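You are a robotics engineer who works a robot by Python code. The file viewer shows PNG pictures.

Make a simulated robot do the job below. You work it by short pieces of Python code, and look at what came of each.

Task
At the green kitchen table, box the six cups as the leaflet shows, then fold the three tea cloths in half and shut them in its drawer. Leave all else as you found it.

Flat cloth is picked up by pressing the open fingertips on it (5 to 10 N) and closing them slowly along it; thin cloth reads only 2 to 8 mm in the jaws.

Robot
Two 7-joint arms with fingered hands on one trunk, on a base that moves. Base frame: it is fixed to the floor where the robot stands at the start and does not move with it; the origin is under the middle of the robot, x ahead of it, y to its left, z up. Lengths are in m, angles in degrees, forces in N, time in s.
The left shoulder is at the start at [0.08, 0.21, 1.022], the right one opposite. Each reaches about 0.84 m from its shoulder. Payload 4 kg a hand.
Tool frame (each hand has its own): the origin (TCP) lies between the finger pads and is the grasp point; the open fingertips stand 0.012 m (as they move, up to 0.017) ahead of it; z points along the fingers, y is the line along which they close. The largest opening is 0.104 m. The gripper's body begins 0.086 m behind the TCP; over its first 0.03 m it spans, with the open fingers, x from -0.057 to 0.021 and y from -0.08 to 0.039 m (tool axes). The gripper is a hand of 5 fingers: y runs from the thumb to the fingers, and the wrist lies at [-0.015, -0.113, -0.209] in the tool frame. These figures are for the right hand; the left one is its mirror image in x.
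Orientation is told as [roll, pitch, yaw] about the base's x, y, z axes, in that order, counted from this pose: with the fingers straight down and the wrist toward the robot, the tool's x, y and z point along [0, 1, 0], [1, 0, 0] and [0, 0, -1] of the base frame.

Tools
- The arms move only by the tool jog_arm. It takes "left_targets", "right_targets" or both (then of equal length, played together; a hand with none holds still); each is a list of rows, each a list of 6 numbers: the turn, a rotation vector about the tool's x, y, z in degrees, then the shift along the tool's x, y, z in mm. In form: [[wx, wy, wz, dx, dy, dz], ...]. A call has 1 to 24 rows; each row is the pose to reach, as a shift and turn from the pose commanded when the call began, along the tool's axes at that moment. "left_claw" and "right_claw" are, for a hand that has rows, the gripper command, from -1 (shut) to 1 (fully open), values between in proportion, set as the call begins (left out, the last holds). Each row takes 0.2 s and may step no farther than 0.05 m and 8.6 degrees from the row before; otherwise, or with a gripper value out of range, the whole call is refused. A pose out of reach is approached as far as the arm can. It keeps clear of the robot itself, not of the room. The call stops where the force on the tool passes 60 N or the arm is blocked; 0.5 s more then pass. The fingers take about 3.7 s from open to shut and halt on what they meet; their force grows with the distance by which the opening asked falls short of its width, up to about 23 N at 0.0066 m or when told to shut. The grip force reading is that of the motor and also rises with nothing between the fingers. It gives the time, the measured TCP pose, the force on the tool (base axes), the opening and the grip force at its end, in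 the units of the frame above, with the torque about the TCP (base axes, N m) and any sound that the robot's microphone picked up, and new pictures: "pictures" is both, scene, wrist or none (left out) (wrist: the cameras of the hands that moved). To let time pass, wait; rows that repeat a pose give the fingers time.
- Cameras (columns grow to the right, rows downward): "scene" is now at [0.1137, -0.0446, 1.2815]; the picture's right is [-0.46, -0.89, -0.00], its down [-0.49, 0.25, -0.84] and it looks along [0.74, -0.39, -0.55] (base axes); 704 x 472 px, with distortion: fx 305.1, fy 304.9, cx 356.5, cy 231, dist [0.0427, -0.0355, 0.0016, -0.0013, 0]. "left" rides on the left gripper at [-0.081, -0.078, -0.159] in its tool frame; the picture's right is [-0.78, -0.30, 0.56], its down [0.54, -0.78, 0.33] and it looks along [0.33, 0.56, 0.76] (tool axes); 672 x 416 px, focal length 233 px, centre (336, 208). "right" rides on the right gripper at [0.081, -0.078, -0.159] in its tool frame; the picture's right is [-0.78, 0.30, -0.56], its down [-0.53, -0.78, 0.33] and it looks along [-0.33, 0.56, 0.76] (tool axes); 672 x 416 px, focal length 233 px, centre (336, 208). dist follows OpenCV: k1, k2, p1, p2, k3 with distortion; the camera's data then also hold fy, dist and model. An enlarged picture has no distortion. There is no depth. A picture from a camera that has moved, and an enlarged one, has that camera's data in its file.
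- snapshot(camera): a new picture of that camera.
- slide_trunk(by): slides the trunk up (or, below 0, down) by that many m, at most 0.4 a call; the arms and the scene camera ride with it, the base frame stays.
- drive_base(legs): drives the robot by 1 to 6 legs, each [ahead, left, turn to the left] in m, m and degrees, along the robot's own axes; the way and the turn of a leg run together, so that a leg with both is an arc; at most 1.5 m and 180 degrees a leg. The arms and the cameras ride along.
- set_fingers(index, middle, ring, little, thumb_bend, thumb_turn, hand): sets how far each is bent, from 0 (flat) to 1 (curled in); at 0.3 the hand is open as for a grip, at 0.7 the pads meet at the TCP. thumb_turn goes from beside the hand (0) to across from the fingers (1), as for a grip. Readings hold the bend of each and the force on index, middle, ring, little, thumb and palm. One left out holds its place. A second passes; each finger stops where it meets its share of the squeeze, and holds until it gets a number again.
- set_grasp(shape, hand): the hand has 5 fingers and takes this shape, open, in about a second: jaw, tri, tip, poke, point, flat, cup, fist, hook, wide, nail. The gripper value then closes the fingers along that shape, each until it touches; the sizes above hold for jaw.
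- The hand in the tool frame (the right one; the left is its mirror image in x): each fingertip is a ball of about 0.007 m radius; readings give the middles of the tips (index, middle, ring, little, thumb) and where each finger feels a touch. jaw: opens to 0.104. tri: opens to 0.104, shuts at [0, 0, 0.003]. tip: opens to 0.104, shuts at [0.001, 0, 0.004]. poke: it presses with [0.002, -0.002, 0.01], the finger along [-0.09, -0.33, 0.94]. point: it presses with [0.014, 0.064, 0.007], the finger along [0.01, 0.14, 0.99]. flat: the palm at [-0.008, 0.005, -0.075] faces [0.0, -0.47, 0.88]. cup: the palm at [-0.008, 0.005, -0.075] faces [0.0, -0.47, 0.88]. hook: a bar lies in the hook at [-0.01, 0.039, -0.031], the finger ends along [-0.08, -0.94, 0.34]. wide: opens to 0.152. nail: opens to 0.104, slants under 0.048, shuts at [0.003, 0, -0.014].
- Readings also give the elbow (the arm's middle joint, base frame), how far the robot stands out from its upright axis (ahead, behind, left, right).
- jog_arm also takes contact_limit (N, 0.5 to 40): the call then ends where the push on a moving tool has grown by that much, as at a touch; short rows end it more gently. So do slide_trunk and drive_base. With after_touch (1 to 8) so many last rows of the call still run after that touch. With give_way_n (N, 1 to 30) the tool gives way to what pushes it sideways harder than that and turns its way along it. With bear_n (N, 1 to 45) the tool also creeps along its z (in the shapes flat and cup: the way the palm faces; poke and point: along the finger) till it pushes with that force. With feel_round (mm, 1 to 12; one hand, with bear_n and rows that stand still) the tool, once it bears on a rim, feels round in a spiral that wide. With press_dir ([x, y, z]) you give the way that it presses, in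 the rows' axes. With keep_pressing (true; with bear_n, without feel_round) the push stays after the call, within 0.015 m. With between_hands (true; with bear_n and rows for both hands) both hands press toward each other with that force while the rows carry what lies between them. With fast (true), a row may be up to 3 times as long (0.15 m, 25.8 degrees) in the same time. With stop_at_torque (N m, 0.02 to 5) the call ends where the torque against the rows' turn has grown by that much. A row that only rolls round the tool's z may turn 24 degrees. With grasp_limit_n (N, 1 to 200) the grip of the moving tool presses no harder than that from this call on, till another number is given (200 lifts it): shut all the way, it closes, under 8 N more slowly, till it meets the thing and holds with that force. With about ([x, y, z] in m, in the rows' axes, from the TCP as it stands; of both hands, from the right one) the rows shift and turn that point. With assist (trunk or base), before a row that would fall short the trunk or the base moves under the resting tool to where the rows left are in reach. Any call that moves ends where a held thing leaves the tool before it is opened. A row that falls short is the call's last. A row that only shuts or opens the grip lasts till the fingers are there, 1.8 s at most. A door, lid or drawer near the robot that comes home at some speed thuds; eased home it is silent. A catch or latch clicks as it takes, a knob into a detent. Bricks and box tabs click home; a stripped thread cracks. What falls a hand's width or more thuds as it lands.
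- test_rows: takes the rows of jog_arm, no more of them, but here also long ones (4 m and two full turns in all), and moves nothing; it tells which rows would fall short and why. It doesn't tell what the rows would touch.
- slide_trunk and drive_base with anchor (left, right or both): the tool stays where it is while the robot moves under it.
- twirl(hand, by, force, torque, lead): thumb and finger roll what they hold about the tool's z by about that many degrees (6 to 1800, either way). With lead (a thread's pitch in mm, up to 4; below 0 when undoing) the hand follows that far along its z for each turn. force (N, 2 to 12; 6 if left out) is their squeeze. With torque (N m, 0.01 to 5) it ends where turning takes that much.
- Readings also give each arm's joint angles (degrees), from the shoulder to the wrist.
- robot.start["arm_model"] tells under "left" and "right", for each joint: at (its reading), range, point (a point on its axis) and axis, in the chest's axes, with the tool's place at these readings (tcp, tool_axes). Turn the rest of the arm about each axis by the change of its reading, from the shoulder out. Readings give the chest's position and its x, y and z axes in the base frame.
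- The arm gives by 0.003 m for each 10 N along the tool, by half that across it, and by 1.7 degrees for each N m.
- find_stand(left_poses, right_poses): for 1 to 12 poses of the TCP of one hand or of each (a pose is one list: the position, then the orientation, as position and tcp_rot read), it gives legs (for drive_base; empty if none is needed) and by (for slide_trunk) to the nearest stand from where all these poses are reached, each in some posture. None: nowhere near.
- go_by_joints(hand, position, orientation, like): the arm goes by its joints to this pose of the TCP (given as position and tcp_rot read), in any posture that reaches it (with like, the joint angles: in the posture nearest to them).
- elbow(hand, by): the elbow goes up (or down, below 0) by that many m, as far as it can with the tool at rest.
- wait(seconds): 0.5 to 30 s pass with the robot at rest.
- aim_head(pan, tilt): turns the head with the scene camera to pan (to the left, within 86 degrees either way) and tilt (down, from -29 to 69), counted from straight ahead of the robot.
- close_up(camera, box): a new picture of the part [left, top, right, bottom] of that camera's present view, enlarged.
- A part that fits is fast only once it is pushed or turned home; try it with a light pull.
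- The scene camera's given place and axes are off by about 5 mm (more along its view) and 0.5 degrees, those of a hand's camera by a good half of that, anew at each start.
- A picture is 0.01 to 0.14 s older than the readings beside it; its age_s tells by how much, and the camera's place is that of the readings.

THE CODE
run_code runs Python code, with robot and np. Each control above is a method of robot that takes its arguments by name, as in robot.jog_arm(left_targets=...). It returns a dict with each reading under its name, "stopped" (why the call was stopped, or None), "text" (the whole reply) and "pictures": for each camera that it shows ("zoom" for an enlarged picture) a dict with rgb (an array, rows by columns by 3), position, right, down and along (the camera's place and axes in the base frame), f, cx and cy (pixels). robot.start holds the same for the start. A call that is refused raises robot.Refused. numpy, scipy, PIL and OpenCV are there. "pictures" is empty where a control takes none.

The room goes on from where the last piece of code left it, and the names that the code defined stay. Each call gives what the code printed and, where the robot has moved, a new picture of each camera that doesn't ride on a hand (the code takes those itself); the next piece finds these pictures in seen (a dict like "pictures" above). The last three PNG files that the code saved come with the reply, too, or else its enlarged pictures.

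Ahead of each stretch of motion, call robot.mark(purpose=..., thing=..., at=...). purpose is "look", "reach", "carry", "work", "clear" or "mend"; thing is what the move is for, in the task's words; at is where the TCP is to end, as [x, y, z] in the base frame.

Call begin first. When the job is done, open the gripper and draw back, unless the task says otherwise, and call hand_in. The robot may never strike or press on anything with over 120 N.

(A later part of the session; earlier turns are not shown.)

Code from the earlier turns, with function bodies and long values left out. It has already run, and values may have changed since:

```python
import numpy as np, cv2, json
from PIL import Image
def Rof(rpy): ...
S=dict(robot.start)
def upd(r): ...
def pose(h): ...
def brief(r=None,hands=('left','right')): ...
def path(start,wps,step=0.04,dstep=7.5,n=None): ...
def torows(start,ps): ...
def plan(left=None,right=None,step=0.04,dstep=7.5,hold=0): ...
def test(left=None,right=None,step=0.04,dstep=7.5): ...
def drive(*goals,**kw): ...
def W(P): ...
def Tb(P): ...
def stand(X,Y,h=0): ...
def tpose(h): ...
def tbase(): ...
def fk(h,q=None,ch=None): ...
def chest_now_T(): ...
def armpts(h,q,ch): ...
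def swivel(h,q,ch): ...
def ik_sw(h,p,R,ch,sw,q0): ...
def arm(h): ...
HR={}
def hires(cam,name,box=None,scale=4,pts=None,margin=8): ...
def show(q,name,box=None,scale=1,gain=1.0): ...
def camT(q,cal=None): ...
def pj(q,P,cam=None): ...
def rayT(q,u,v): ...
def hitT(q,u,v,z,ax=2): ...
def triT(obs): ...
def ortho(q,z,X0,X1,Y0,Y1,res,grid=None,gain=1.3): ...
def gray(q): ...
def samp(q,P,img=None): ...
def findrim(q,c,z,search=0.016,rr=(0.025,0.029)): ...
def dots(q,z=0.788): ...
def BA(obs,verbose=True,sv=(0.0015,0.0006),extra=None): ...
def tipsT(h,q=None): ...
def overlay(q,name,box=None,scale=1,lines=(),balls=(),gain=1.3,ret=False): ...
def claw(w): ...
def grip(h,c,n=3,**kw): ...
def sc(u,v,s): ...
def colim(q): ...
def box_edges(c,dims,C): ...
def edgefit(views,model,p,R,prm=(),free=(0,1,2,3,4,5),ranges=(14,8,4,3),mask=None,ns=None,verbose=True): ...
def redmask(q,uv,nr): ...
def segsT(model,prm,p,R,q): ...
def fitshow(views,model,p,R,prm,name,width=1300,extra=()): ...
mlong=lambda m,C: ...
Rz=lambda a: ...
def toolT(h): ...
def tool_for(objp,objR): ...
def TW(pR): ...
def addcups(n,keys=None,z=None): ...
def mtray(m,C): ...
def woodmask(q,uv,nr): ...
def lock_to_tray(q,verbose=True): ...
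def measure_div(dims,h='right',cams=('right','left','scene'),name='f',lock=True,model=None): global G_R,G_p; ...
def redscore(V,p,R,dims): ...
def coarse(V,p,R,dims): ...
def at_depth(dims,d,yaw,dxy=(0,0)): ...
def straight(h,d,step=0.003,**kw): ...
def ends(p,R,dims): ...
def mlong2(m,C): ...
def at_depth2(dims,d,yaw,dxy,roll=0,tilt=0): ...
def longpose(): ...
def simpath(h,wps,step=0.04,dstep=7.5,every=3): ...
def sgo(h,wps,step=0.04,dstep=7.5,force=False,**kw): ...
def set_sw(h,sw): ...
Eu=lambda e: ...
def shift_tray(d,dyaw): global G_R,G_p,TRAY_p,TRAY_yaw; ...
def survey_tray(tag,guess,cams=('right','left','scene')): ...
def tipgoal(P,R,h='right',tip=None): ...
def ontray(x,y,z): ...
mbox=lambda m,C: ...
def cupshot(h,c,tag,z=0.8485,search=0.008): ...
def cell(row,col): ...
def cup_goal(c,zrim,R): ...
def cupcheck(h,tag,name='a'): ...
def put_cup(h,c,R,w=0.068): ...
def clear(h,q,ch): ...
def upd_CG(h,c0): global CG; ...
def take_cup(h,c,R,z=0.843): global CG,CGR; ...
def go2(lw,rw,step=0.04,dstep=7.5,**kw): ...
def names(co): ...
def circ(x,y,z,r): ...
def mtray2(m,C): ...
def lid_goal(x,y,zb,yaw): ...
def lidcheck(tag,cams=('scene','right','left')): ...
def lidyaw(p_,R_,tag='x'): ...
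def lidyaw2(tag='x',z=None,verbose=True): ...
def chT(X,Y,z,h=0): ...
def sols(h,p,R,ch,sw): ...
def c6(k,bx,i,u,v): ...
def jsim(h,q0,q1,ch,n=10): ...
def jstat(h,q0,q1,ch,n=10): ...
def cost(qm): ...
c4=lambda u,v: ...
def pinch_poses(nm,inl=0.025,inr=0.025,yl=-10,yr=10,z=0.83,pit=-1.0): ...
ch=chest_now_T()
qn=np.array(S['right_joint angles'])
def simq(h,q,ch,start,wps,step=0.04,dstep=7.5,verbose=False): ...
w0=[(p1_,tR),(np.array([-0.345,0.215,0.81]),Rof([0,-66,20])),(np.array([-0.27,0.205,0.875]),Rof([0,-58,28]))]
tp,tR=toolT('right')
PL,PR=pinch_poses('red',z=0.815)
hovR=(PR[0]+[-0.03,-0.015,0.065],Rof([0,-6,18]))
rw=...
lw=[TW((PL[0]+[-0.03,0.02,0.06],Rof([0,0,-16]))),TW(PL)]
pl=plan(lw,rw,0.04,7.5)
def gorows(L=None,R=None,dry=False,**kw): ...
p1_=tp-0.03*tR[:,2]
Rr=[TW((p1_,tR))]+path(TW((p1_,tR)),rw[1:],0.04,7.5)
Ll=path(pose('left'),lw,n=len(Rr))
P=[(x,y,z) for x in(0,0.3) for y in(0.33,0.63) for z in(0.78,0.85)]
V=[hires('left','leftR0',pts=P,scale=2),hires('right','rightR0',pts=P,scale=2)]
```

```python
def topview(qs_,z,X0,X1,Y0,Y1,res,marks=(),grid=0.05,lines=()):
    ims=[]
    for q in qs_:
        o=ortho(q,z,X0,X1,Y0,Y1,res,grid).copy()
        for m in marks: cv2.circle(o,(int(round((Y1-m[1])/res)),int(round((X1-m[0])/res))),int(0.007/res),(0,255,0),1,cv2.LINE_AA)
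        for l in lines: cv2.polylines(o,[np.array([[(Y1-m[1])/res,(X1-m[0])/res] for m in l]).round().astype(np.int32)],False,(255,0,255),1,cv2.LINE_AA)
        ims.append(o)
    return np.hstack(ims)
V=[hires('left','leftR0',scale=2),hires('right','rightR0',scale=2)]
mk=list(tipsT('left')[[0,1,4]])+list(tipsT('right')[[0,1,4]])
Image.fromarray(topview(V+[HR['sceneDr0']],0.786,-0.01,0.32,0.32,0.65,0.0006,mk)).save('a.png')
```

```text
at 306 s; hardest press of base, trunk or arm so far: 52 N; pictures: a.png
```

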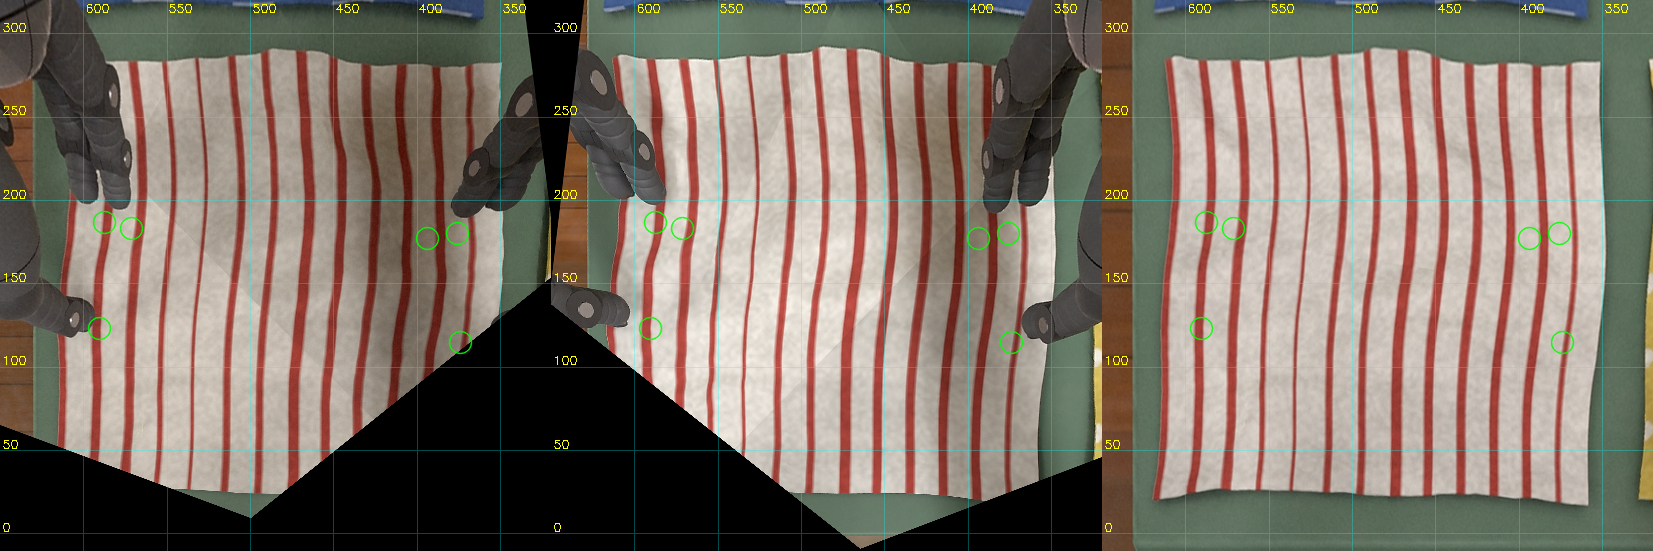

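```python
gl=(np.array([0.1545,0.586,0.799]),Rof([0,-0.5,-10])); gr=(np.array([0.1505,0.377,0.799]),Rof([0,-0.5,10]))
r=gorows(path(pose('left'),[TW(gl)],n=3),path(pose('right'),[TW(gr)],n=3))
Z6=[[0,0,0,0,0,0]]
r=upd(robot.jog_arm(left_targets=Z6*6,right_targets=Z6*6,bear_n=7,keep_pressing=True)); brief(r); arm('left'); arm('right')
print(tipsT('left')[[0,1,4]],tipsT('right')[[0,1,4]])
```

```text
every row is in reach
left p [1.1589, -0.7947, 0.7985] rot [0.2, -0.4, 173.6] F [0.7, 0.1, -0.2] w 0.0478 gf 0.0 ff [0.0, 0.0, 0.1, 0.1, 0.1, 0.1]
right p [1.1507, -0.5855, 0.7993] rot [0.2, -0.5, -166.5] F [-0.2, -1.3, -1.0] w 0.0492 gf 0.0 ff [0.0, 0.0, 0.0, 0.0, 0.0, 0.1]
  > left joints allow a turn about the tool's z of: [50.0, -70.0]
  > right joints allow a turn about the tool's z of: [60.0, -50.0]
  > hardest press of base, trunk or arm so far: 52 N
  > stops so far: 1
left T [0.1548 0.5862 0.7985] [  0.2  -0.4 -10. ] q [ 20.1  64.  -72.9  49.2  45.8 -49.6  22.5] sw 64 elbow [-0.22  0.77  1.02] (0.444, 'hand-wall')
right T [0.15   0.3769 0.7993] [ 0.2 -0.5  9.9] q [-15.3  50.2   9.1  47.1  -5.7 -59.2  -2. ] sw -7 elbow [-0.26  0.3   0.95] (0.302, 'wrist-leaf')
left p [1.1592, -0.7947, 0.7926] rot [0.2, -0.5, 173.6] F [-0.4, 0.1, 6.4] w 0.0494 gf 0.1 ff [0.1, 0.0, 0.0, 0.1, 0.0, 0.0]
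right p [1.15, -0.5862, 0.7932] rot [0.2, -0.4, -166.5] F [0.1, -1.2, 7.5] w 0.0499 gf 0.1 ff [0.0, 0.1, 0.0, 0.0, 0.1, 0.0]
  > left_mean force: [-0.18, 0.09, 4.36]
  > left_still pressing with: 7
  > right_mean force: [-0.2, -1.63, 4.41]
  > right_still pressing with: 7
  > left joints allow a turn about the tool's z of: [50.0, -70.0]
  > right joints allow a turn about the tool's z of: [60.0, -50.0]
  > hardest press of base, trunk or arm so far: 52 N
  > stops so far: 1
left T [0.1545 0.5862 0.7926] [  0.2  -0.5 -10. ] q [ 19.5  63.5 -72.7  47.9  45.7 -48.6  22. ] sw 63 elbow [-0.22  0.77  1.02] (0.444, 'hand-wall')
right T [0.1507 0.3776 0.7932] [ 0.2 -0.4  9.9] q [-15.1  50.5   9.1  45.1  -5.7 -57.7  -1.9] sw -7 elbow [-0.26  0.3   0.95] (0.301, 'wrist-leaf')
[[0.1846 0.5709 0.7889]
 [0.1877 0.5897 0.7893]
 [0.1232 0.5916 0.7889]] [[0.1807 0.3924 0.7893]
 [0.1838 0.3744 0.7897]
 [0.1183 0.3729 0.7903]]
at 310 s; hardest press of base, trunk or arm so far: 52 N; pictures: scene
```

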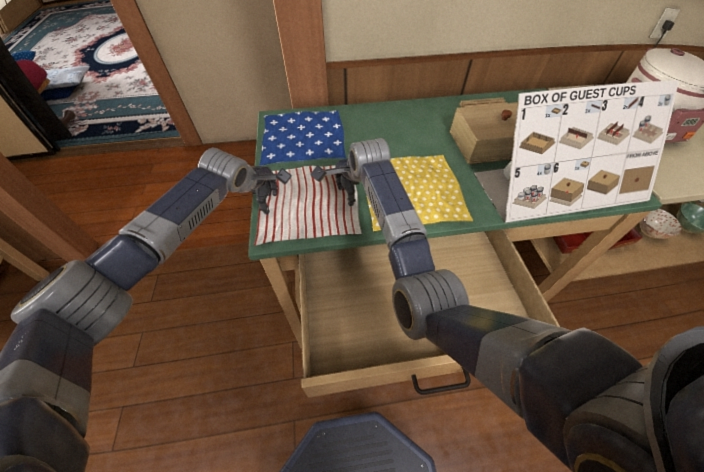

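```python
robot.mark(purpose="work",thing="red-striped tea cloth",at=list(W([0.15,0.377,0.93])))
r=upd(robot.jog_arm(left_targets=Z6*10,right_targets=Z6*10,bear_n=7,left_claw=-1,right_claw=-1,grasp_limit_n=15)); brief(r); arm('left'); arm('right')
print(r['left_fingertips'],r['right_fingertips'])
def look3(tag,P,h=600,sc=(2,2,4),name='a'):
    V=[hires('left','left'+tag,pts=P,scale=sc[0]),hires('right','right'+tag,pts=P,scale=sc[1]),hires('scene','scene'+tag,pts=P,scale=sc[2])]
    ims=[cv2.resize(q['rgb'],(int(q['rgb'].shape[1]*h/q['rgb'].shape[0]),h),interpolation=cv2.INTER_AREA) for q in V]
    show(np.hstack(ims),name); return V
V=look3('R1',P)
```

```text
left p [1.1599, -0.793, 0.7926] rot [0.1, -0.5, 173.5] F [1.6, 1.2, 6.8] w 0.0 gf 15.0 ff [0.0, 0.0, 0.0, 0.0, 1.8, 0.0]
right p [1.1499, -0.5865, 0.7919] rot [0.2, -0.8, -166.5] F [0.6, -2.2, 6.8] w 0.0012 gf 15.3 ff [0.0, 0.1, 0.1, 0.0, 0.1, 0.1]
  > left_mean force: [2.47, 1.29, 7.19]
  > left_touch: [-, -, -, -, [-0.0016, -0.0128, 0.0118]]
  > right_mean force: [0.26, -2.1, 6.81]
  > left joints allow a turn about the tool's z of: [50.0, -70.0]
  > right joints allow a turn about the tool's z of: [60.0, -50.0]
  > hardest press of base, trunk or arm so far: 52 N
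  > stops so far: 1
left T [0.1537 0.5846 0.7926] [  0.1  -0.5 -10.1] q [ 19.4  63.4 -72.5  48.   45.5 -48.6  22. ] sw 63 elbow [-0.22  0.77  1.02] (0.445, 'hand-wall')
right T [0.1509 0.3779 0.7919] [ 0.2 -0.8  9.9] q [-15.1  50.2   9.1  45.1  -5.6 -57.1  -1.9] sw -7 elbow [-0.26  0.3   0.95] (0.301, 'wrist-leaf')
[[-0.0084, 0.0008, 0.0044], [0.0104, 0.0033, 0.0023], [0.025, -0.0041, -0.0657], [0.0364, -0.0049, -0.0714], [0.0018, -0.009, 0.0032]] [[0.0109, -0.0017, 0.0041], [-0.0095, -0.0007, 0.0013], [-0.0244, -0.0033, -0.0648], [-0.0375, -0.0067, -0.07], [0.0007, -0.0107, 0.0009]]
at 315 s; hardest press of base, trunk or arm so far: 52 N; pictures: scene
```

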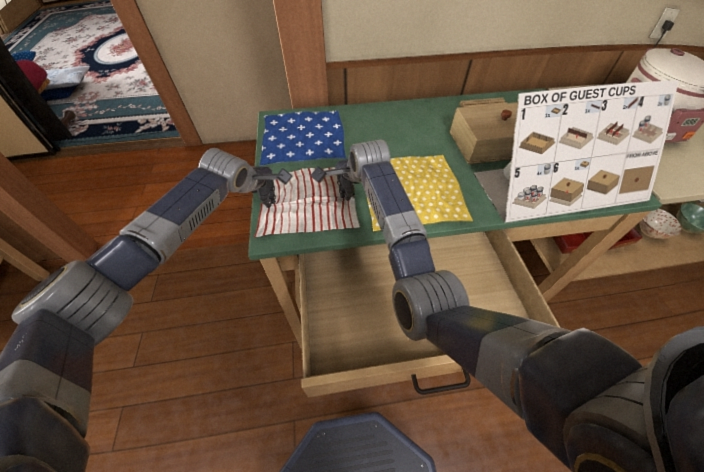

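```python
ims=[cv2.resize(q['rgb'],(int(q['rgb'].shape[1]*650/q['rgb'].shape[0]),650),interpolation=cv2.INTER_AREA) for q in V]
Image.fromarray(np.hstack(ims[:2])).save('r1.png')
Image.fromarray(np.hstack([ims[2],cv2.resize(topview([V[2]],0.786,-0.01,0.32,0.32,0.65,0.0006),(650,650))])).save('r2.png')
```

```text
at 315 s; hardest press of base, trunk or arm so far: 52 N; pictures: r2.png
```

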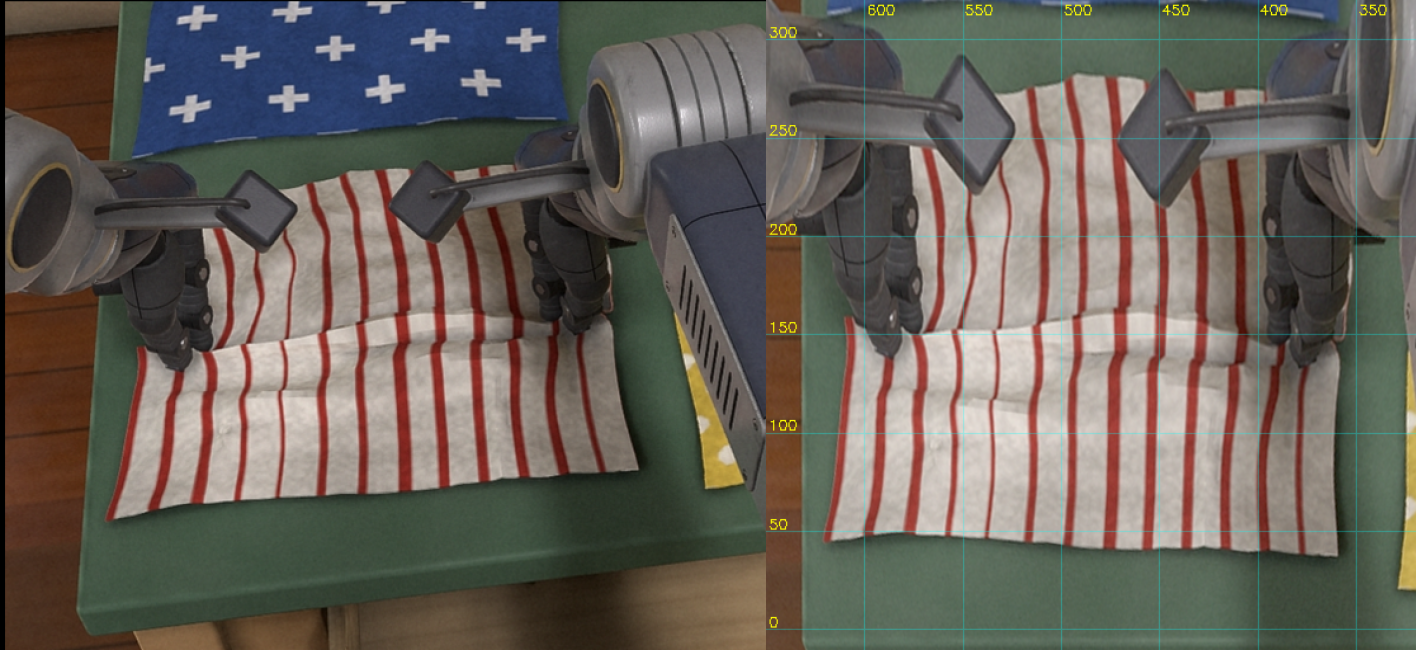

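```python
def panel(ims,name,wmax=1800,h=650):
    ims=[q['rgb'] if isinstance(q,dict) else q for q in ims]
    tot=sum(im.shape[1]/im.shape[0] for im in ims); h=int(min(h,wmax/tot))
    Image.fromarray(np.hstack([cv2.resize(im,(int(im.shape[1]*h/im.shape[0]),h),interpolation=cv2.INTER_AREA if im.shape[0]>h else cv2.INTER_CUBIC) for im in ims])).save(name+'.png')
def look3(tag,P,sc=(2,2,4)):
    V=[hires('left','left'+tag,pts=P,scale=sc[0]),hires('right','right'+tag,pts=P,scale=sc[1]),hires('scene','scene'+tag,pts=P,scale=sc[2])]
    panel(V[:2],'a'); panel(V[2:],'b',h=750); return V
panel(V[:2],'a')
def tipshots(tag,r_=0.035):
    out=[]
    for cam in('left','right'):
        for h in('left','right'):
            tp,_=toolT(h); out.append(hires(cam,cam+h+tag,pts=[tp+[x,y,z] for x in(-r_,r_) for y in(-r_,r_) for z in(-0.02,0.02)],scale=5))
    return out
panel(tipshots('R1'),'b')
```

```text
at 315 s; hardest press of base, trunk or arm so far: 52 N; pictures: a.png, b.png
```

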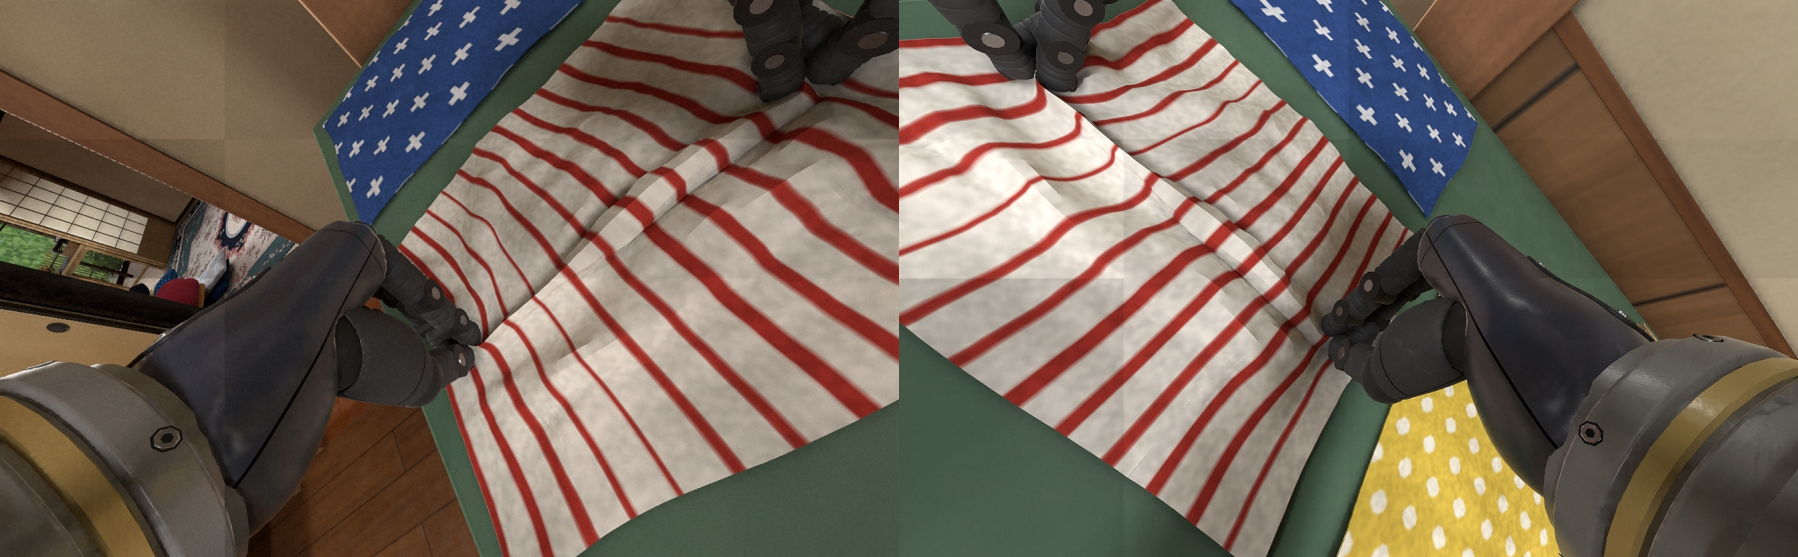

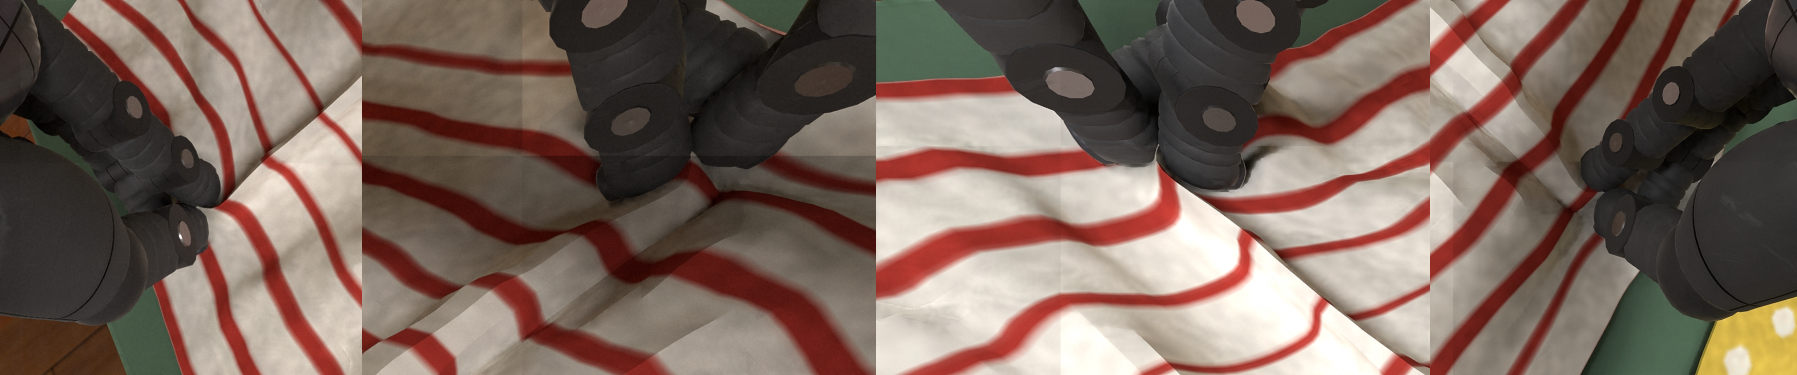

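```python
def both(d,n,dR=None,**kw):
    out=[]
    for i,h in enumerate(('left','right')):
        p,R=toolT(h); dd=np.array(d[i] if np.ndim(d)==2 else d,float)
        out.append(path(pose(h),[TW((p+dd,R))],n=n))
    return gorows(out[0],out[1],**kw)
r=both([0,0,0.04],5); print(r['left_fingertips'],r['right_fingertips'])
V=look3('R2',P)
```

```text
every row is in reach
left p [1.159, -0.7945, 0.8291] rot [0.2, -0.4, 173.7] F [0.5, 2.3, -0.7] w 0.0 gf 15.2 ff [0.0, 0.0, 0.1, 0.0, 0.0, 0.0]
right p [1.1503, -0.5867, 0.8261] rot [0.2, -0.5, -166.5] F [0.8, -2.3, 0.2] w 0.0 gf 14.7 ff [0.0, 0.1, 0.0, 0.0, 0.0, 0.0]
  > left joints allow a turn about the tool's z of: [50.0, -70.0]
  > right joints allow a turn about the tool's z of: [60.0, -50.0]
  > hardest press of base, trunk or arm so far: 52 N
  > stops so far: 1
left T [0.1547 0.586  0.8291] [ 0.2 -0.4 -9.9] q [ 20.9  66.  -70.9  52.4  45.9 -54.   22.6] sw 62 elbow [-0.22  0.77  1.03] (0.444, 'hand-wall')
right T [0.1505 0.3781 0.8261] [ 0.2 -0.5  9.9] q [-15.4  51.7   8.8  49.6  -5.7 -63.2  -1.9] sw -7 elbow [-0.25  0.3   0.96] (0.307, 'wrist-leaf')
[[-0.0084, 0.0008, 0.0044], [0.0104, 0.0033, 0.0023], [0.025, -0.0041, -0.0657], [0.0364, -0.0049, -0.0714], [0.0018, -0.009, 0.0032]] [[0.0115, 0.0002, 0.0023], [-0.0079, -0.0025, 0.0011], [-0.0244, -0.0033, -0.0648], [-0.0375, -0.0067, -0.07], [0.0003, -0.0089, 0.0019]]
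at 316 s; hardest press of base, trunk or arm so far: 52 N; pictures: scene, a.png, b.png
```

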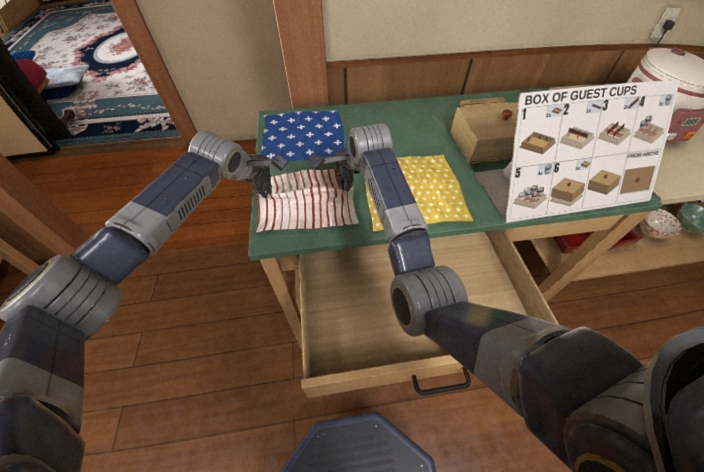

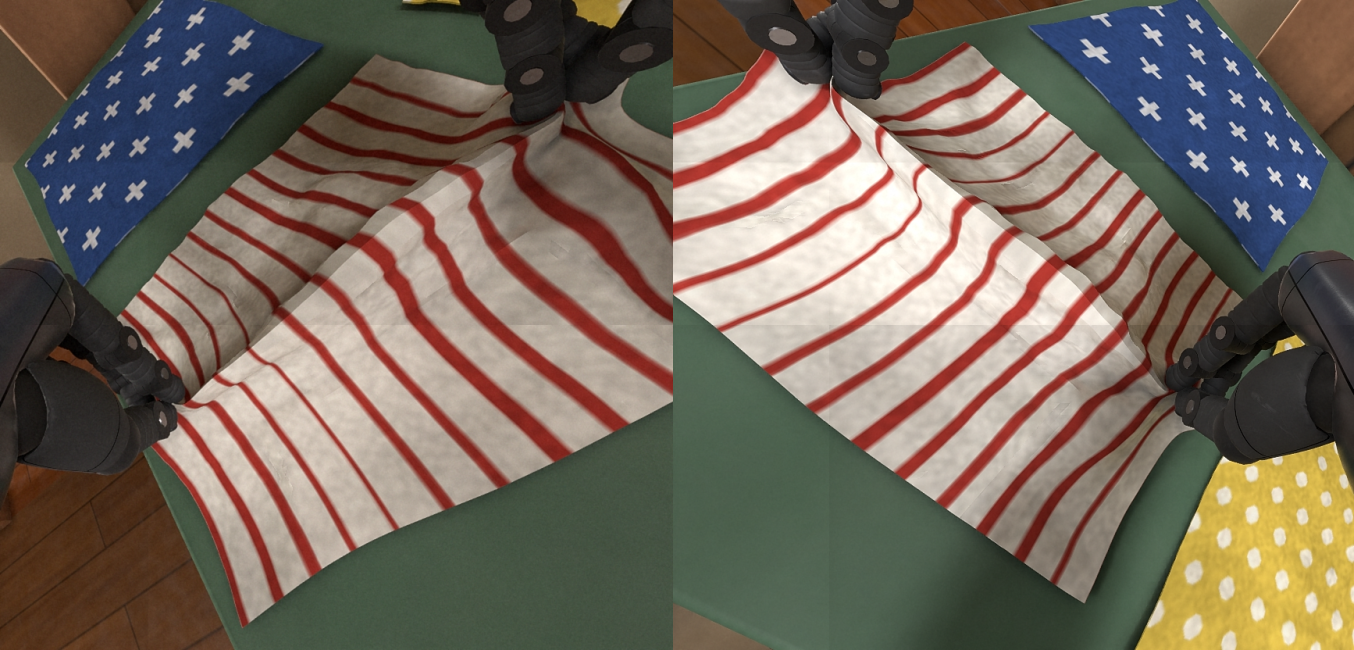

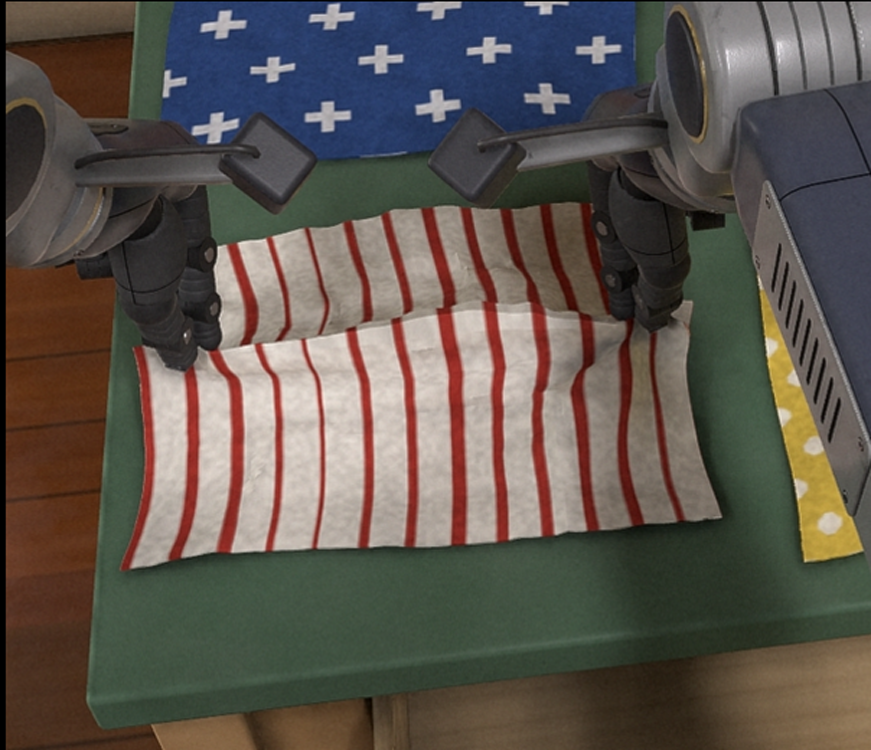

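```python
gl=(np.array([0.145,0.587,0.945]),Rof([0,-0.5,-10])); gr=(np.array([0.145,0.377,0.945]),Rof([0,-0.5,10]))
r=gorows(path(pose('left'),[TW(gl)],n=9),path(pose('right'),[TW(gr)],n=9))
P2=[(x,y,z) for x in(0.07,0.23) for y in(0.33,0.63) for z in(0.78,0.96)]
V=look3('R3',P2)
```

```text
every row is in reach
left p [1.169, -0.7949, 0.945] rot [0.0, -0.5, 173.4] F [-0.7, 3.0, -1.3] w 0.0 gf 14.7 ff [0.0, 0.1, 0.0, 0.0, 0.1, 0.0]
right p [1.1559, -0.5856, 0.9458] rot [0.2, -0.6, -166.5] F [-1.0, -4.2, -1.5] w 0.0 gf 15.1 ff [0.0, 0.0, 0.0, 0.1, 0.0, 0.1]
  > left joints allow a turn about the tool's z of: [60.0, -90.0]
  > right joints allow a turn about the tool's z of: [70.0, -60.0]
  > hardest press of base, trunk or arm so far: 52 N
  > stops so far: 1
left T [0.1447 0.587  0.945 ] [  0.   -0.5 -10.2] q [ 23.7  76.5 -67.5  61.4  52.1 -67.6  24. ] sw 64 elbow [-0.21  0.79  1.08] (0.454, 'hand-wall')
right T [0.1448 0.3773 0.9458] [ 0.2 -0.6  9.9] q [-15.4  60.8   7.9  57.7  -6.1 -80.3  -2.2] sw -7 elbow [-0.22  0.31  1.  ] (0.321, 'hand-leaf')
at 320 s; hardest press of base, trunk or arm so far: 52 N; pictures: scene, a.png, b.png
```

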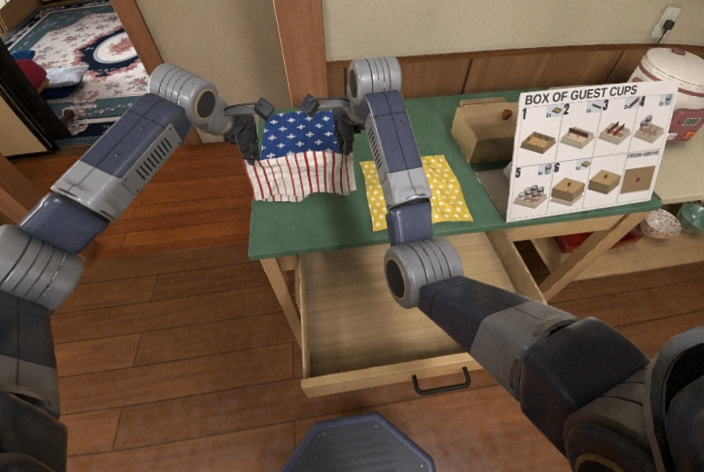

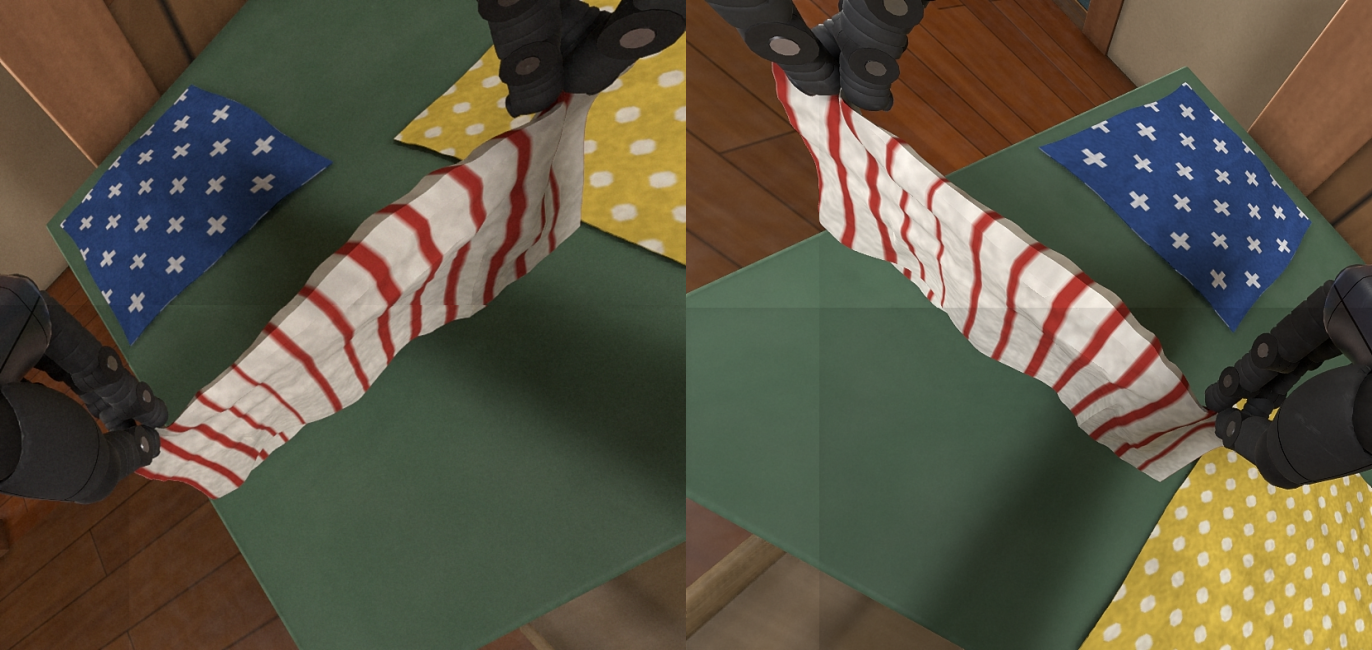

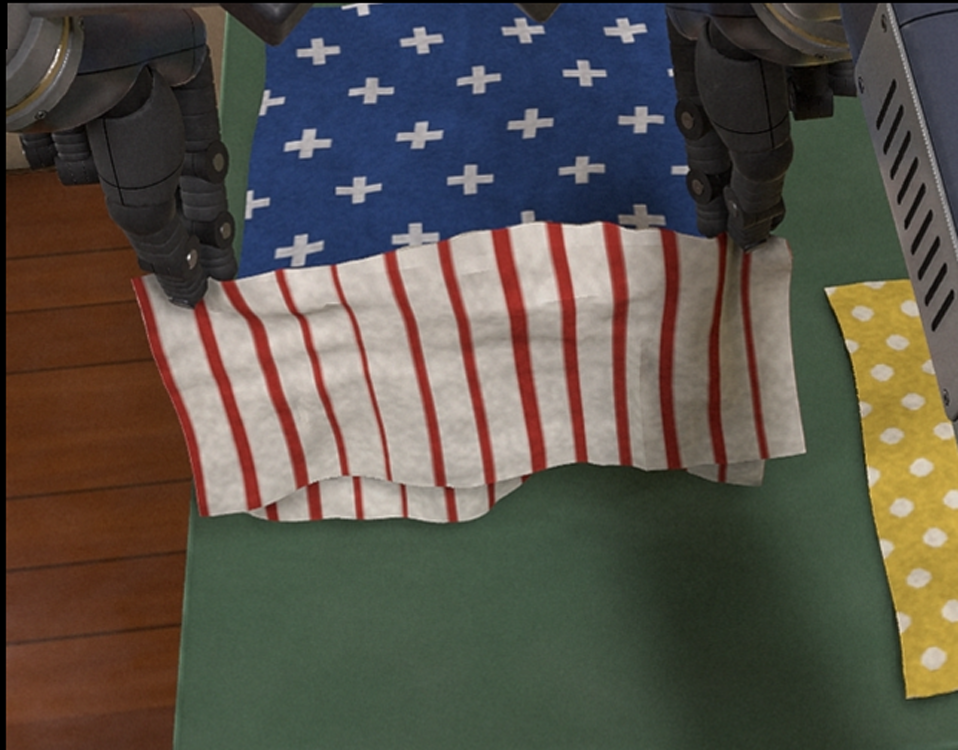

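```python
sl=V[0]['rgb'].shape[0]/650; sr=V[1]['rgb'].shape[0]/650; ss=V[2]['rgb'].shape[0]/750; wl_=int(V[0]['rgb'].shape[1]/sl); print(wl_)
fl=lambda u,v:(V[0],u*sl,v*sl); fr=lambda u,v:(V[1],(u-wl_)*sr,v*sr); fs=lambda u,v:(V[2],u*ss,v*ss)
print('near L',triT([fl(222,498),fr(822,222),fs(201,516)]))
print('near R',triT([fl(581,222),fr(1160,481),fs(806,452)]))
print('top L',triT([fl(136,472),fr(773,64),fs(133,279)]))
for X in(0.13,0.145,0.16): print(X,'far R corner',hitT(*fs(761,486),X,0),'far low',hitT(*fs(455,522),X,0),hitT(*fs(280,520),X,0),'crest mid',hitT(*fs(550,223),X,0))
```

```text
686
near L (array([0.1263, 0.6104, 0.8292]), array([0.003 , 0.0021, 0.0029]))
near R (array([0.1267, 0.3548, 0.8308]), array([0.0011, 0.0004, 0.0008]))
top L (array([0.1299, 0.602 , 0.9452]), array([0.0033, 0.0057, 0.0081]))
0.13 far R corner [0.13   0.3749 0.8083] far low [0.13   0.5102 0.8065] [0.13   0.5828 0.8193] crest mid [0.13   0.4517 0.9607]
0.145 far R corner [0.145  0.3731 0.7927] far low [0.145  0.512  0.7908] [0.145  0.5866 0.804 ] crest mid [0.145  0.452  0.9491]
0.16 far R corner [0.16   0.3713 0.777 ] far low [0.16   0.5139 0.7751] [0.16   0.5904 0.7886] crest mid [0.16   0.4523 0.9376]
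at 320 s; hardest press of base, trunk or arm so far: 52 N; pictures: none, as the robot has not moved
```

```python
ZF=0.663
def pair(X,Yc,z,pit=0,sep=0.209,yaw=10,skew=0):
    Ry=Eu([0,pit,0])
    return (np.array([X+skew,Yc+sep/2,z]),Ry@Rof([0,-0.5,-yaw])),(np.array([X-skew,Yc-sep/2,z]),Ry@Rof([0,-0.5,yaw]))
def simpair(keys,ch,q0,start,verbose=False,step=0.03):
    out={}
    for i,h in enumerate(('left','right')):
        q,s=simq(h,np.array(q0[i],float),ch,start[i],[k[i] for k in keys],step=step,verbose=verbose); print(h,q.round(),s); out[h]=q
    return out['left'],out['right']
q0=(S['left_joint angles'],S['right_joint angles'])
for bx in(-0.565,-0.60):
    dx=bx-tbase()[0]; dy=0.22-tbase()[1]; chB=chT(bx,0.22,1.16)
    st=[(toolT(h)[0]+[dx,dy,0],toolT(h)[1]) for h in('left','right')]
    keys=[pair(-0.06,0.235,0.945),pair(-0.18,0.22,0.86,5),pair(-0.185,0.22,0.78,8),pair(-0.08,0.22,0.68,10)]
    simpair(keys,chB,q0,st,verbose=(bx==-0.565),step=0.05)
# self-collision check with the robot's own test, shifted to the present stand
sh=np.array([tbase()[0]+0.565,tbase()[1]-0.22,0])
test(left=[TW((k[0][0]+sh,k[0][1])) for k in keys],right=[TW((k[1][0]+sh,k[1][1])) for k in keys],step=0.03)
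```

```text
0 [0.079 0.354 0.945] [ -0.  -0. -10.] [ 29.  74. -69.  75.  49. -72.  31.] [-0.24  0.59  1.07]
1 [0.033 0.349 0.945] [ -0.  -0. -10.] [ 33.  72. -71.  87.  47. -77.  37.] [-0.26  0.61  1.06]
2 [-0.014  0.344  0.945] [  0.  -0. -10.] [ 37.  70. -73.  98.  45. -82.  42.] [-0.27  0.62  1.05]
3 [-0.06   0.339  0.945] [ -0.  -0. -10.] [ 40.  68. -74. 109.  44. -86.  48.] [-0.28  0.63  1.04]
4 [-0.098  0.335  0.918] [ -0.   1. -10.] [ 43.  63. -80. 115.  40. -88.  51.] [-0.3   0.63  1.02]
5 [-0.136  0.33   0.891] [ -1.   3. -10.] [ 46.  59. -86. 121.  35. -89.  55.] [-0.32  0.63  1.  ]
6 [-0.174  0.325  0.865] [ -1.   4. -10.] [ 50.  54. -94. 125.  29. -89.  58.] [-0.34  0.64  0.99]
7 [-0.182  0.324  0.821] [ -1.   6. -10.] [  54.   51. -103.  122.   24.  -83.   58.] [-0.36  0.64  0.97]
8 [-0.181  0.324  0.776] [ -1.   7. -10.] [  57.   48. -110.  116.   20.  -76.   58.] [-0.37  0.64  0.96]
9 [-0.148  0.324  0.744] [ -2.   8. -10.] [  53.   47. -107.  106.   22.  -70.   55.] [-0.36  0.63  0.96]
10 [-0.114  0.324  0.712] [ -2.   9. -10.] [  48.   46. -104.   95.   24.  -63.   52.] [-0.35  0.61  0.96]
11 [-0.08   0.324  0.68 ] [ -2.   9. -10.] [  42.   46. -100.   83.   27.  -57.   49.] [-0.33  0.6   0.95]
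left [  42.   46. -100.   83.   27.  -57.   49.] {'err': 0.0, 'marg': 22, 'j6': 57, 'jump': 13, 'clear': (0.29, 'cam-leaf')}
0 [0.079 0.144 0.946] [ 0. -1. 10.] [-16.  53.   8.  72.  -6. -88.  -2.] [-0.26  0.08  0.96]
1 [0.033 0.14  0.945] [ 0. -1. 10.] [-18.  47.   8.  85.  -6. -94.  -2.] [-0.29  0.08  0.94]
2 [-0.014  0.135  0.945] [ 0. -1. 10.] [ -19.   41.    8.   97.   -6. -100.   -2.] [-0.31  0.08  0.92]
3 [-0.06   0.13   0.945] [ 0. -0. 10.] [ -21.   35.    8.  108.   -6. -105.   -1.] [-0.34  0.07  0.9 ]
4 [-0.098  0.126  0.918] [ 0.  1. 10.] [ -22.   27.    8.  114.   -6. -105.    0.] [-0.37  0.06  0.88]
5 [-0.136  0.121  0.891] [ 1.  3. 10.] [ -23.   18.    9.  120.   -5. -104.    2.] [-0.42  0.05  0.87]
6 [-0.174  0.116  0.865] [ 1.  4. 10.] [ -25.    8.    8.  126.   -4. -101.    4.] [-0.46  0.03  0.86]
7 [-0.182  0.116  0.821] [ 1.  6. 10.] [-25.   1.   9. 123.  -3. -92.   6.] [-0.5   0.01  0.86]
8 [-0.181  0.116  0.776] [ 1.  7. 10.] [-25.  -3.   9. 117.  -2. -84.   7.] [-0.52  0.    0.86]
9 [-0.148  0.116  0.744] [ 2.  8. 10.] [-24.   1.  10. 106.  -1. -78.   4.] [-0.5   0.01  0.86]
10 [-0.114  0.116  0.712] [ 2.  9. 10.] [-23.   6.  11.  95.  -0. -72.   2.] [-0.47  0.02  0.86]
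11 [-0.08   0.116  0.68 ] [ 2.  9. 10.] [-21.  11.  12.  83.  -0. -67.  -1.] [-0.45  0.03  0.86]
right [-21.  11.  12.  83.  -0. -67.  -1.] {'err': 0.0, 'marg': 10, 'j6': 67, 'jump': 15, 'clear': (0.096, 'hand-leaf')}
left [ 36.  48. -94.  75.  31. -55.  44.] {'err': 0.0, 'marg': 29, 'j6': 55, 'jump': 13, 'clear': (0.29, 'cam-leaf')}
right [-19.  18.  12.  75.  -1. -65.  -3.] {'err': 0.0, 'marg': 13, 'j6': 65, 'jump': 15, 'clear': (0.096, 'hand-leaf')}
every row is in reach
at 320 s; hardest press of base, trunk or arm so far: 52 N; pictures: scene
```

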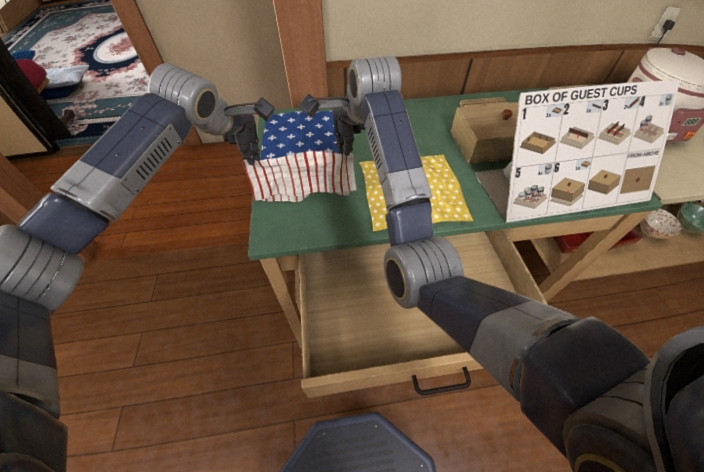

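```python
ch=chest_now_T(); tp,tR=toolT('right')
bx=-0.575; dx=bx-tbase()[0]; dy=0.22-tbase()[1]; chB=chT(bx,0.22,1.16)
st=[(toolT(h)[0]+[dx,dy,0],toolT(h)[1]) for h in('left','right')]
keys=[pair(-0.06,0.235,0.95),pair(-0.18,0.22,0.86,5),pair(-0.185,0.22,0.78,8),pair(-0.08,0.22,0.68,10)]
for sw in(30,45):
    qr_,e=ik_sw('right',tp,tR,ch,sw,np.array(S['right_joint angles'])); print(sw,qr_.round())
    ql2,qr2=simpair(keys,chB,(q0[0],qr_),st,step=0.05)
    YL,YR=pinch_poses('yellow',z=0.795,inr=0.03,yr=6,yl=-14)
    k2=[pair(-0.09,0.22,0.83,5),((YL[0]+[-0.03,0,0.05],YL[1]),(YR[0]+[-0.03,0.005,0.05],YR[1])),(YL,YR),((YL[0]+[0,0.01,0.15],YL[1]),(YR[0]+[0,0.01,0.15],YR[1]))]
    simpair(k2,chB,(ql2,qr2),keys[-1],step=0.05)
```

```text
30 [  4.  65. -33.  57.  23. -77.  15.]
left [ 40.  47. -98.  81.  28. -56.  47.] {'err': 0.0, 'marg': 24, 'j6': 56, 'jump': 13, 'clear': (0.29, 'cam-leaf')}
right [ 29.  19. -52.  81.  10. -65.  14.] {'err': 0.0, 'marg': 12, 'j6': 65, 'jump': 15, 'clear': (0.096, 'hand-leaf')}
left [ 11.  82. -70.  44.  58. -61.  18.] {'err': 0.0, 'marg': 31, 'j6': 44, 'jump': 15, 'clear': (0.221, 'cam-leaf')}
right [  9.  69. -38.  49.  28. -72.  14.] {'err': 0.0, 'marg': 28, 'j6': 54, 'jump': 13, 'clear': (0.03, 'hand-leaf')}
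45 [ 10.  70. -49.  57.  35. -74.  22.]
left [ 40.  47. -98.  81.  28. -56.  47.] {'err': 0.0, 'marg': 24, 'j6': 56, 'jump': 13, 'clear': (0.29, 'cam-leaf')}
right [ 39.  26. -72.  81.  16. -63.  23.] {'err': 0.0, 'marg': 16, 'j6': 63, 'jump': 17, 'clear': (0.096, 'hand-leaf')}
left [ 11.  82. -70.  44.  58. -61.  18.] {'err': 0.0, 'marg': 31, 'j6': 44, 'jump': 15, 'clear': (0.221, 'cam-leaf')}
right [ 12.  73. -49.  49.  37. -69.  19.] {'err': 0.0, 'marg': 31, 'j6': 52, 'jump': 13, 'clear': (0.03, 'hand-leaf')}
at 320 s; hardest press of base, trunk or arm so far: 52 N; pictures: none, as the robot has not moved
```

```python
robot.mark(purpose="carry",thing="red-striped tea cloth",at=list(W([-0.08,0.115,0.68])))
set_sw('right',48)
def gokeys(keys,step=0.03,dstep=7.5,dry=False,**kw):
    pl=plan([TW(k[0]) for k in keys],[TW(k[1]) for k in keys],step,dstep)
    for i,h in enumerate(('left','right')): print(h,simpath(h,[TW(k[i]) for k in keys],step,dstep,0))
    return gorows(pl['left'],pl['right'],dry=dry,**kw)
r=gokeys([pair(0.10,0.478,0.958,0,0.2075),pair(-0.07,0.465,0.955,0,0.2075)],step=0.025)
drive(stand(-0.575,0.21,0)); print(tbase(),tpose('left'),tpose('right'))
```

```text
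elbow by 0.053 [ 11.  71. -52.  57.  37. -73.  23.]
right T [0.1457 0.3772 0.945 ] [ 0.3 -0.5  9.9] q [-33.6  70.7  51.8  57.2 -38.  -72.9 -20.6] sw -48 elbow [-0.24  0.41  1.05] (0.321, 'hand-leaf')
left {'clear': (0.476, 'hand-wall'), 'err': 0.0, 'margin': 25, 'j6': 71, 'jump': 7, 'sw': 63, 'n': 9, 'ok': True}
right {'clear': (0.321, 'hand-leaf'), 'err': 0.0, 'margin': 17, 'j6': 76, 'jump': 7, 'sw': -41, 'n': 9, 'ok': True}
every row is in reach
left p [1.3829, -0.7641, 0.9554] rot [0.0, -0.6, 173.5] F [-0.8, 3.4, -1.0] w 0.0 gf 15.7 ff [0.0, 0.0, 0.0, 0.0, 0.0, 0.1]
right p [1.3704, -0.5551, 0.9548] rot [-0.4, -0.3, -166.7] F [0.4, -3.4, -1.1] w 0.0 gf 14.9 ff [0.0, 0.0, 0.0, 0.0, 0.1, 0.1]
  > left joints allow a turn about the tool's z of: [210.0, -130.0]
  > right joints allow a turn about the tool's z of: [190.0, -150.0]
  > hardest press of base, trunk or arm so far: 52 N
  > stops so far: 1
left T [-0.0707  0.5696  0.9554] [  0.   -0.6 -10.1] q [ 42.9  67.4 -74.  115.5  44.3 -90.2  50.1] sw 62 elbow [-0.27  0.86  1.04] (0.579, 'cam-leaf')
right T [-0.0712  0.3602  0.9548] [-0.4 -0.3  9.7] q [-61.9  51.5  57.7 113.6 -36.2 -97.6 -29.7] sw -41 elbow [-0.37  0.45  0.97] (0.369, 'hand-leaf')
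left p [1.3975, -0.5244, 0.9545] rot [-0.1, -0.5, 173.5] F [-0.3, 3.0, -0.2] w 0.0 gf 14.7 ff [0.0, 0.1, 0.0, 0.0, 0.0, 0.0]
right p [1.3846, -0.316, 0.9556] rot [-0.4, -0.3, -166.4] F [-0.3, -2.6, 0.1] w 0.0 gf 14.9 ff [0.0, 0.1, 0.1, 0.0, 0.0, 0.0]
  > hardest press of base, trunk or arm so far: 52 N
  > stops so far: 1
t 326.2 base [1.8621, -0.3717, -176.8] out [0.52, 0.27, 0.49, 0.3] chest [1.8619, -0.3796, 1.1616] trunk [-0.537, 0.303] head [-8.1, 52.0]
(np.float64(-0.5733094480643919), np.float64(0.20769972739534928), -0.36000000000001364) (array([-0.1001,  0.3313,  0.9545]), array([ -0.1 ,  -0.5 , -10.06])) (array([-0.1002,  0.1225,  0.9556]), array([-0.4 , -0.3 , 10.04]))
at 326 s; hardest press of base, trunk or arm so far: 52 N; pictures: scene
```

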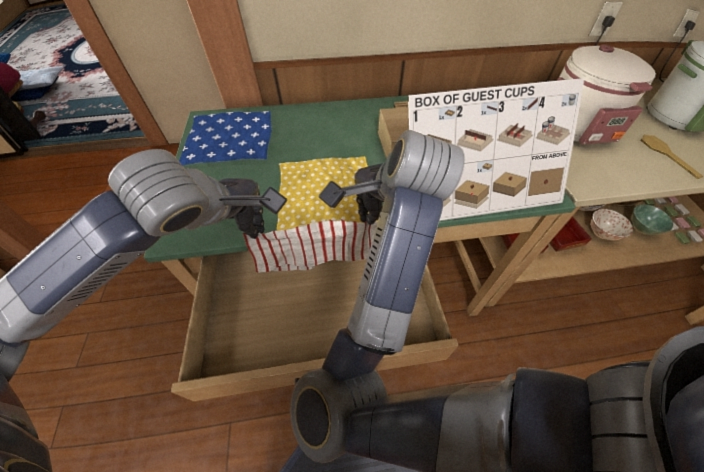

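```python
robot.mark(purpose="mend",thing="right elbow posture",at=list(pose('right')[0]))
ch=chest_now_T(); tp,tR=toolT('right')
for sw in(-20,0,20,40):
    qq,e=ik_sw('right',tp,tR,ch,sw,np.array(S['right_joint angles'])); print(sw,qq.round(),fk('right',qq,ch)[2][3].round(3))
r=upd(robot.elbow(hand='right',by=-0.12)); arm('right'); print(r['text'][:400])
```

```text
-20 [ -44.   39.   34.  113.  -21. -106.  -14.] [-0.377  0.134  0.918]
0 [ -17.   34.    0.  113.   -4. -110.    3.] [-0.352  0.048  0.902]
20 [  11.   39.  -33.  113.   13. -109.   21.] [-0.327 -0.038  0.918]
40 [  28.   50.  -56.  113.   28. -103.   37.] [-0.305 -0.113  0.963]
right T [-0.1002  0.1191  0.9558] [-0.3 -0.4  9.9] q [ -19.4   34.     2.9  113.6   -6.1 -110.     2.1] sw -2 elbow [-0.35  0.05  0.9 ] (0.225, 'hand-leaf')
time: 328.3
left_position: [1.3975, -0.5202, 0.955]
left_tcp_rot: [0.0, -0.4, 173.5]
left_contact_force: [-0.2, 2.2, -1.3]
left_torque: [-0.12, 0.0, 0.12]
left_gripper_width: 0.0
left_grasp_force: 15.2
left_shape: tri
left_bend: [0.7, 0.71, 1.0, 1.0, 0.7, 1.0]
left_finger forces: [0.0, 0.1, 0.1, 0.0, 0.0, 0.0]
left_fingertips: [[-0.0079, 0.0008, 0.0045], [0.0104, 0.0033, 0.0023], [0.025, -0.0041,
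at 328 s; hardest press of base, trunk or arm so far: 52 N; pictures: scene
```

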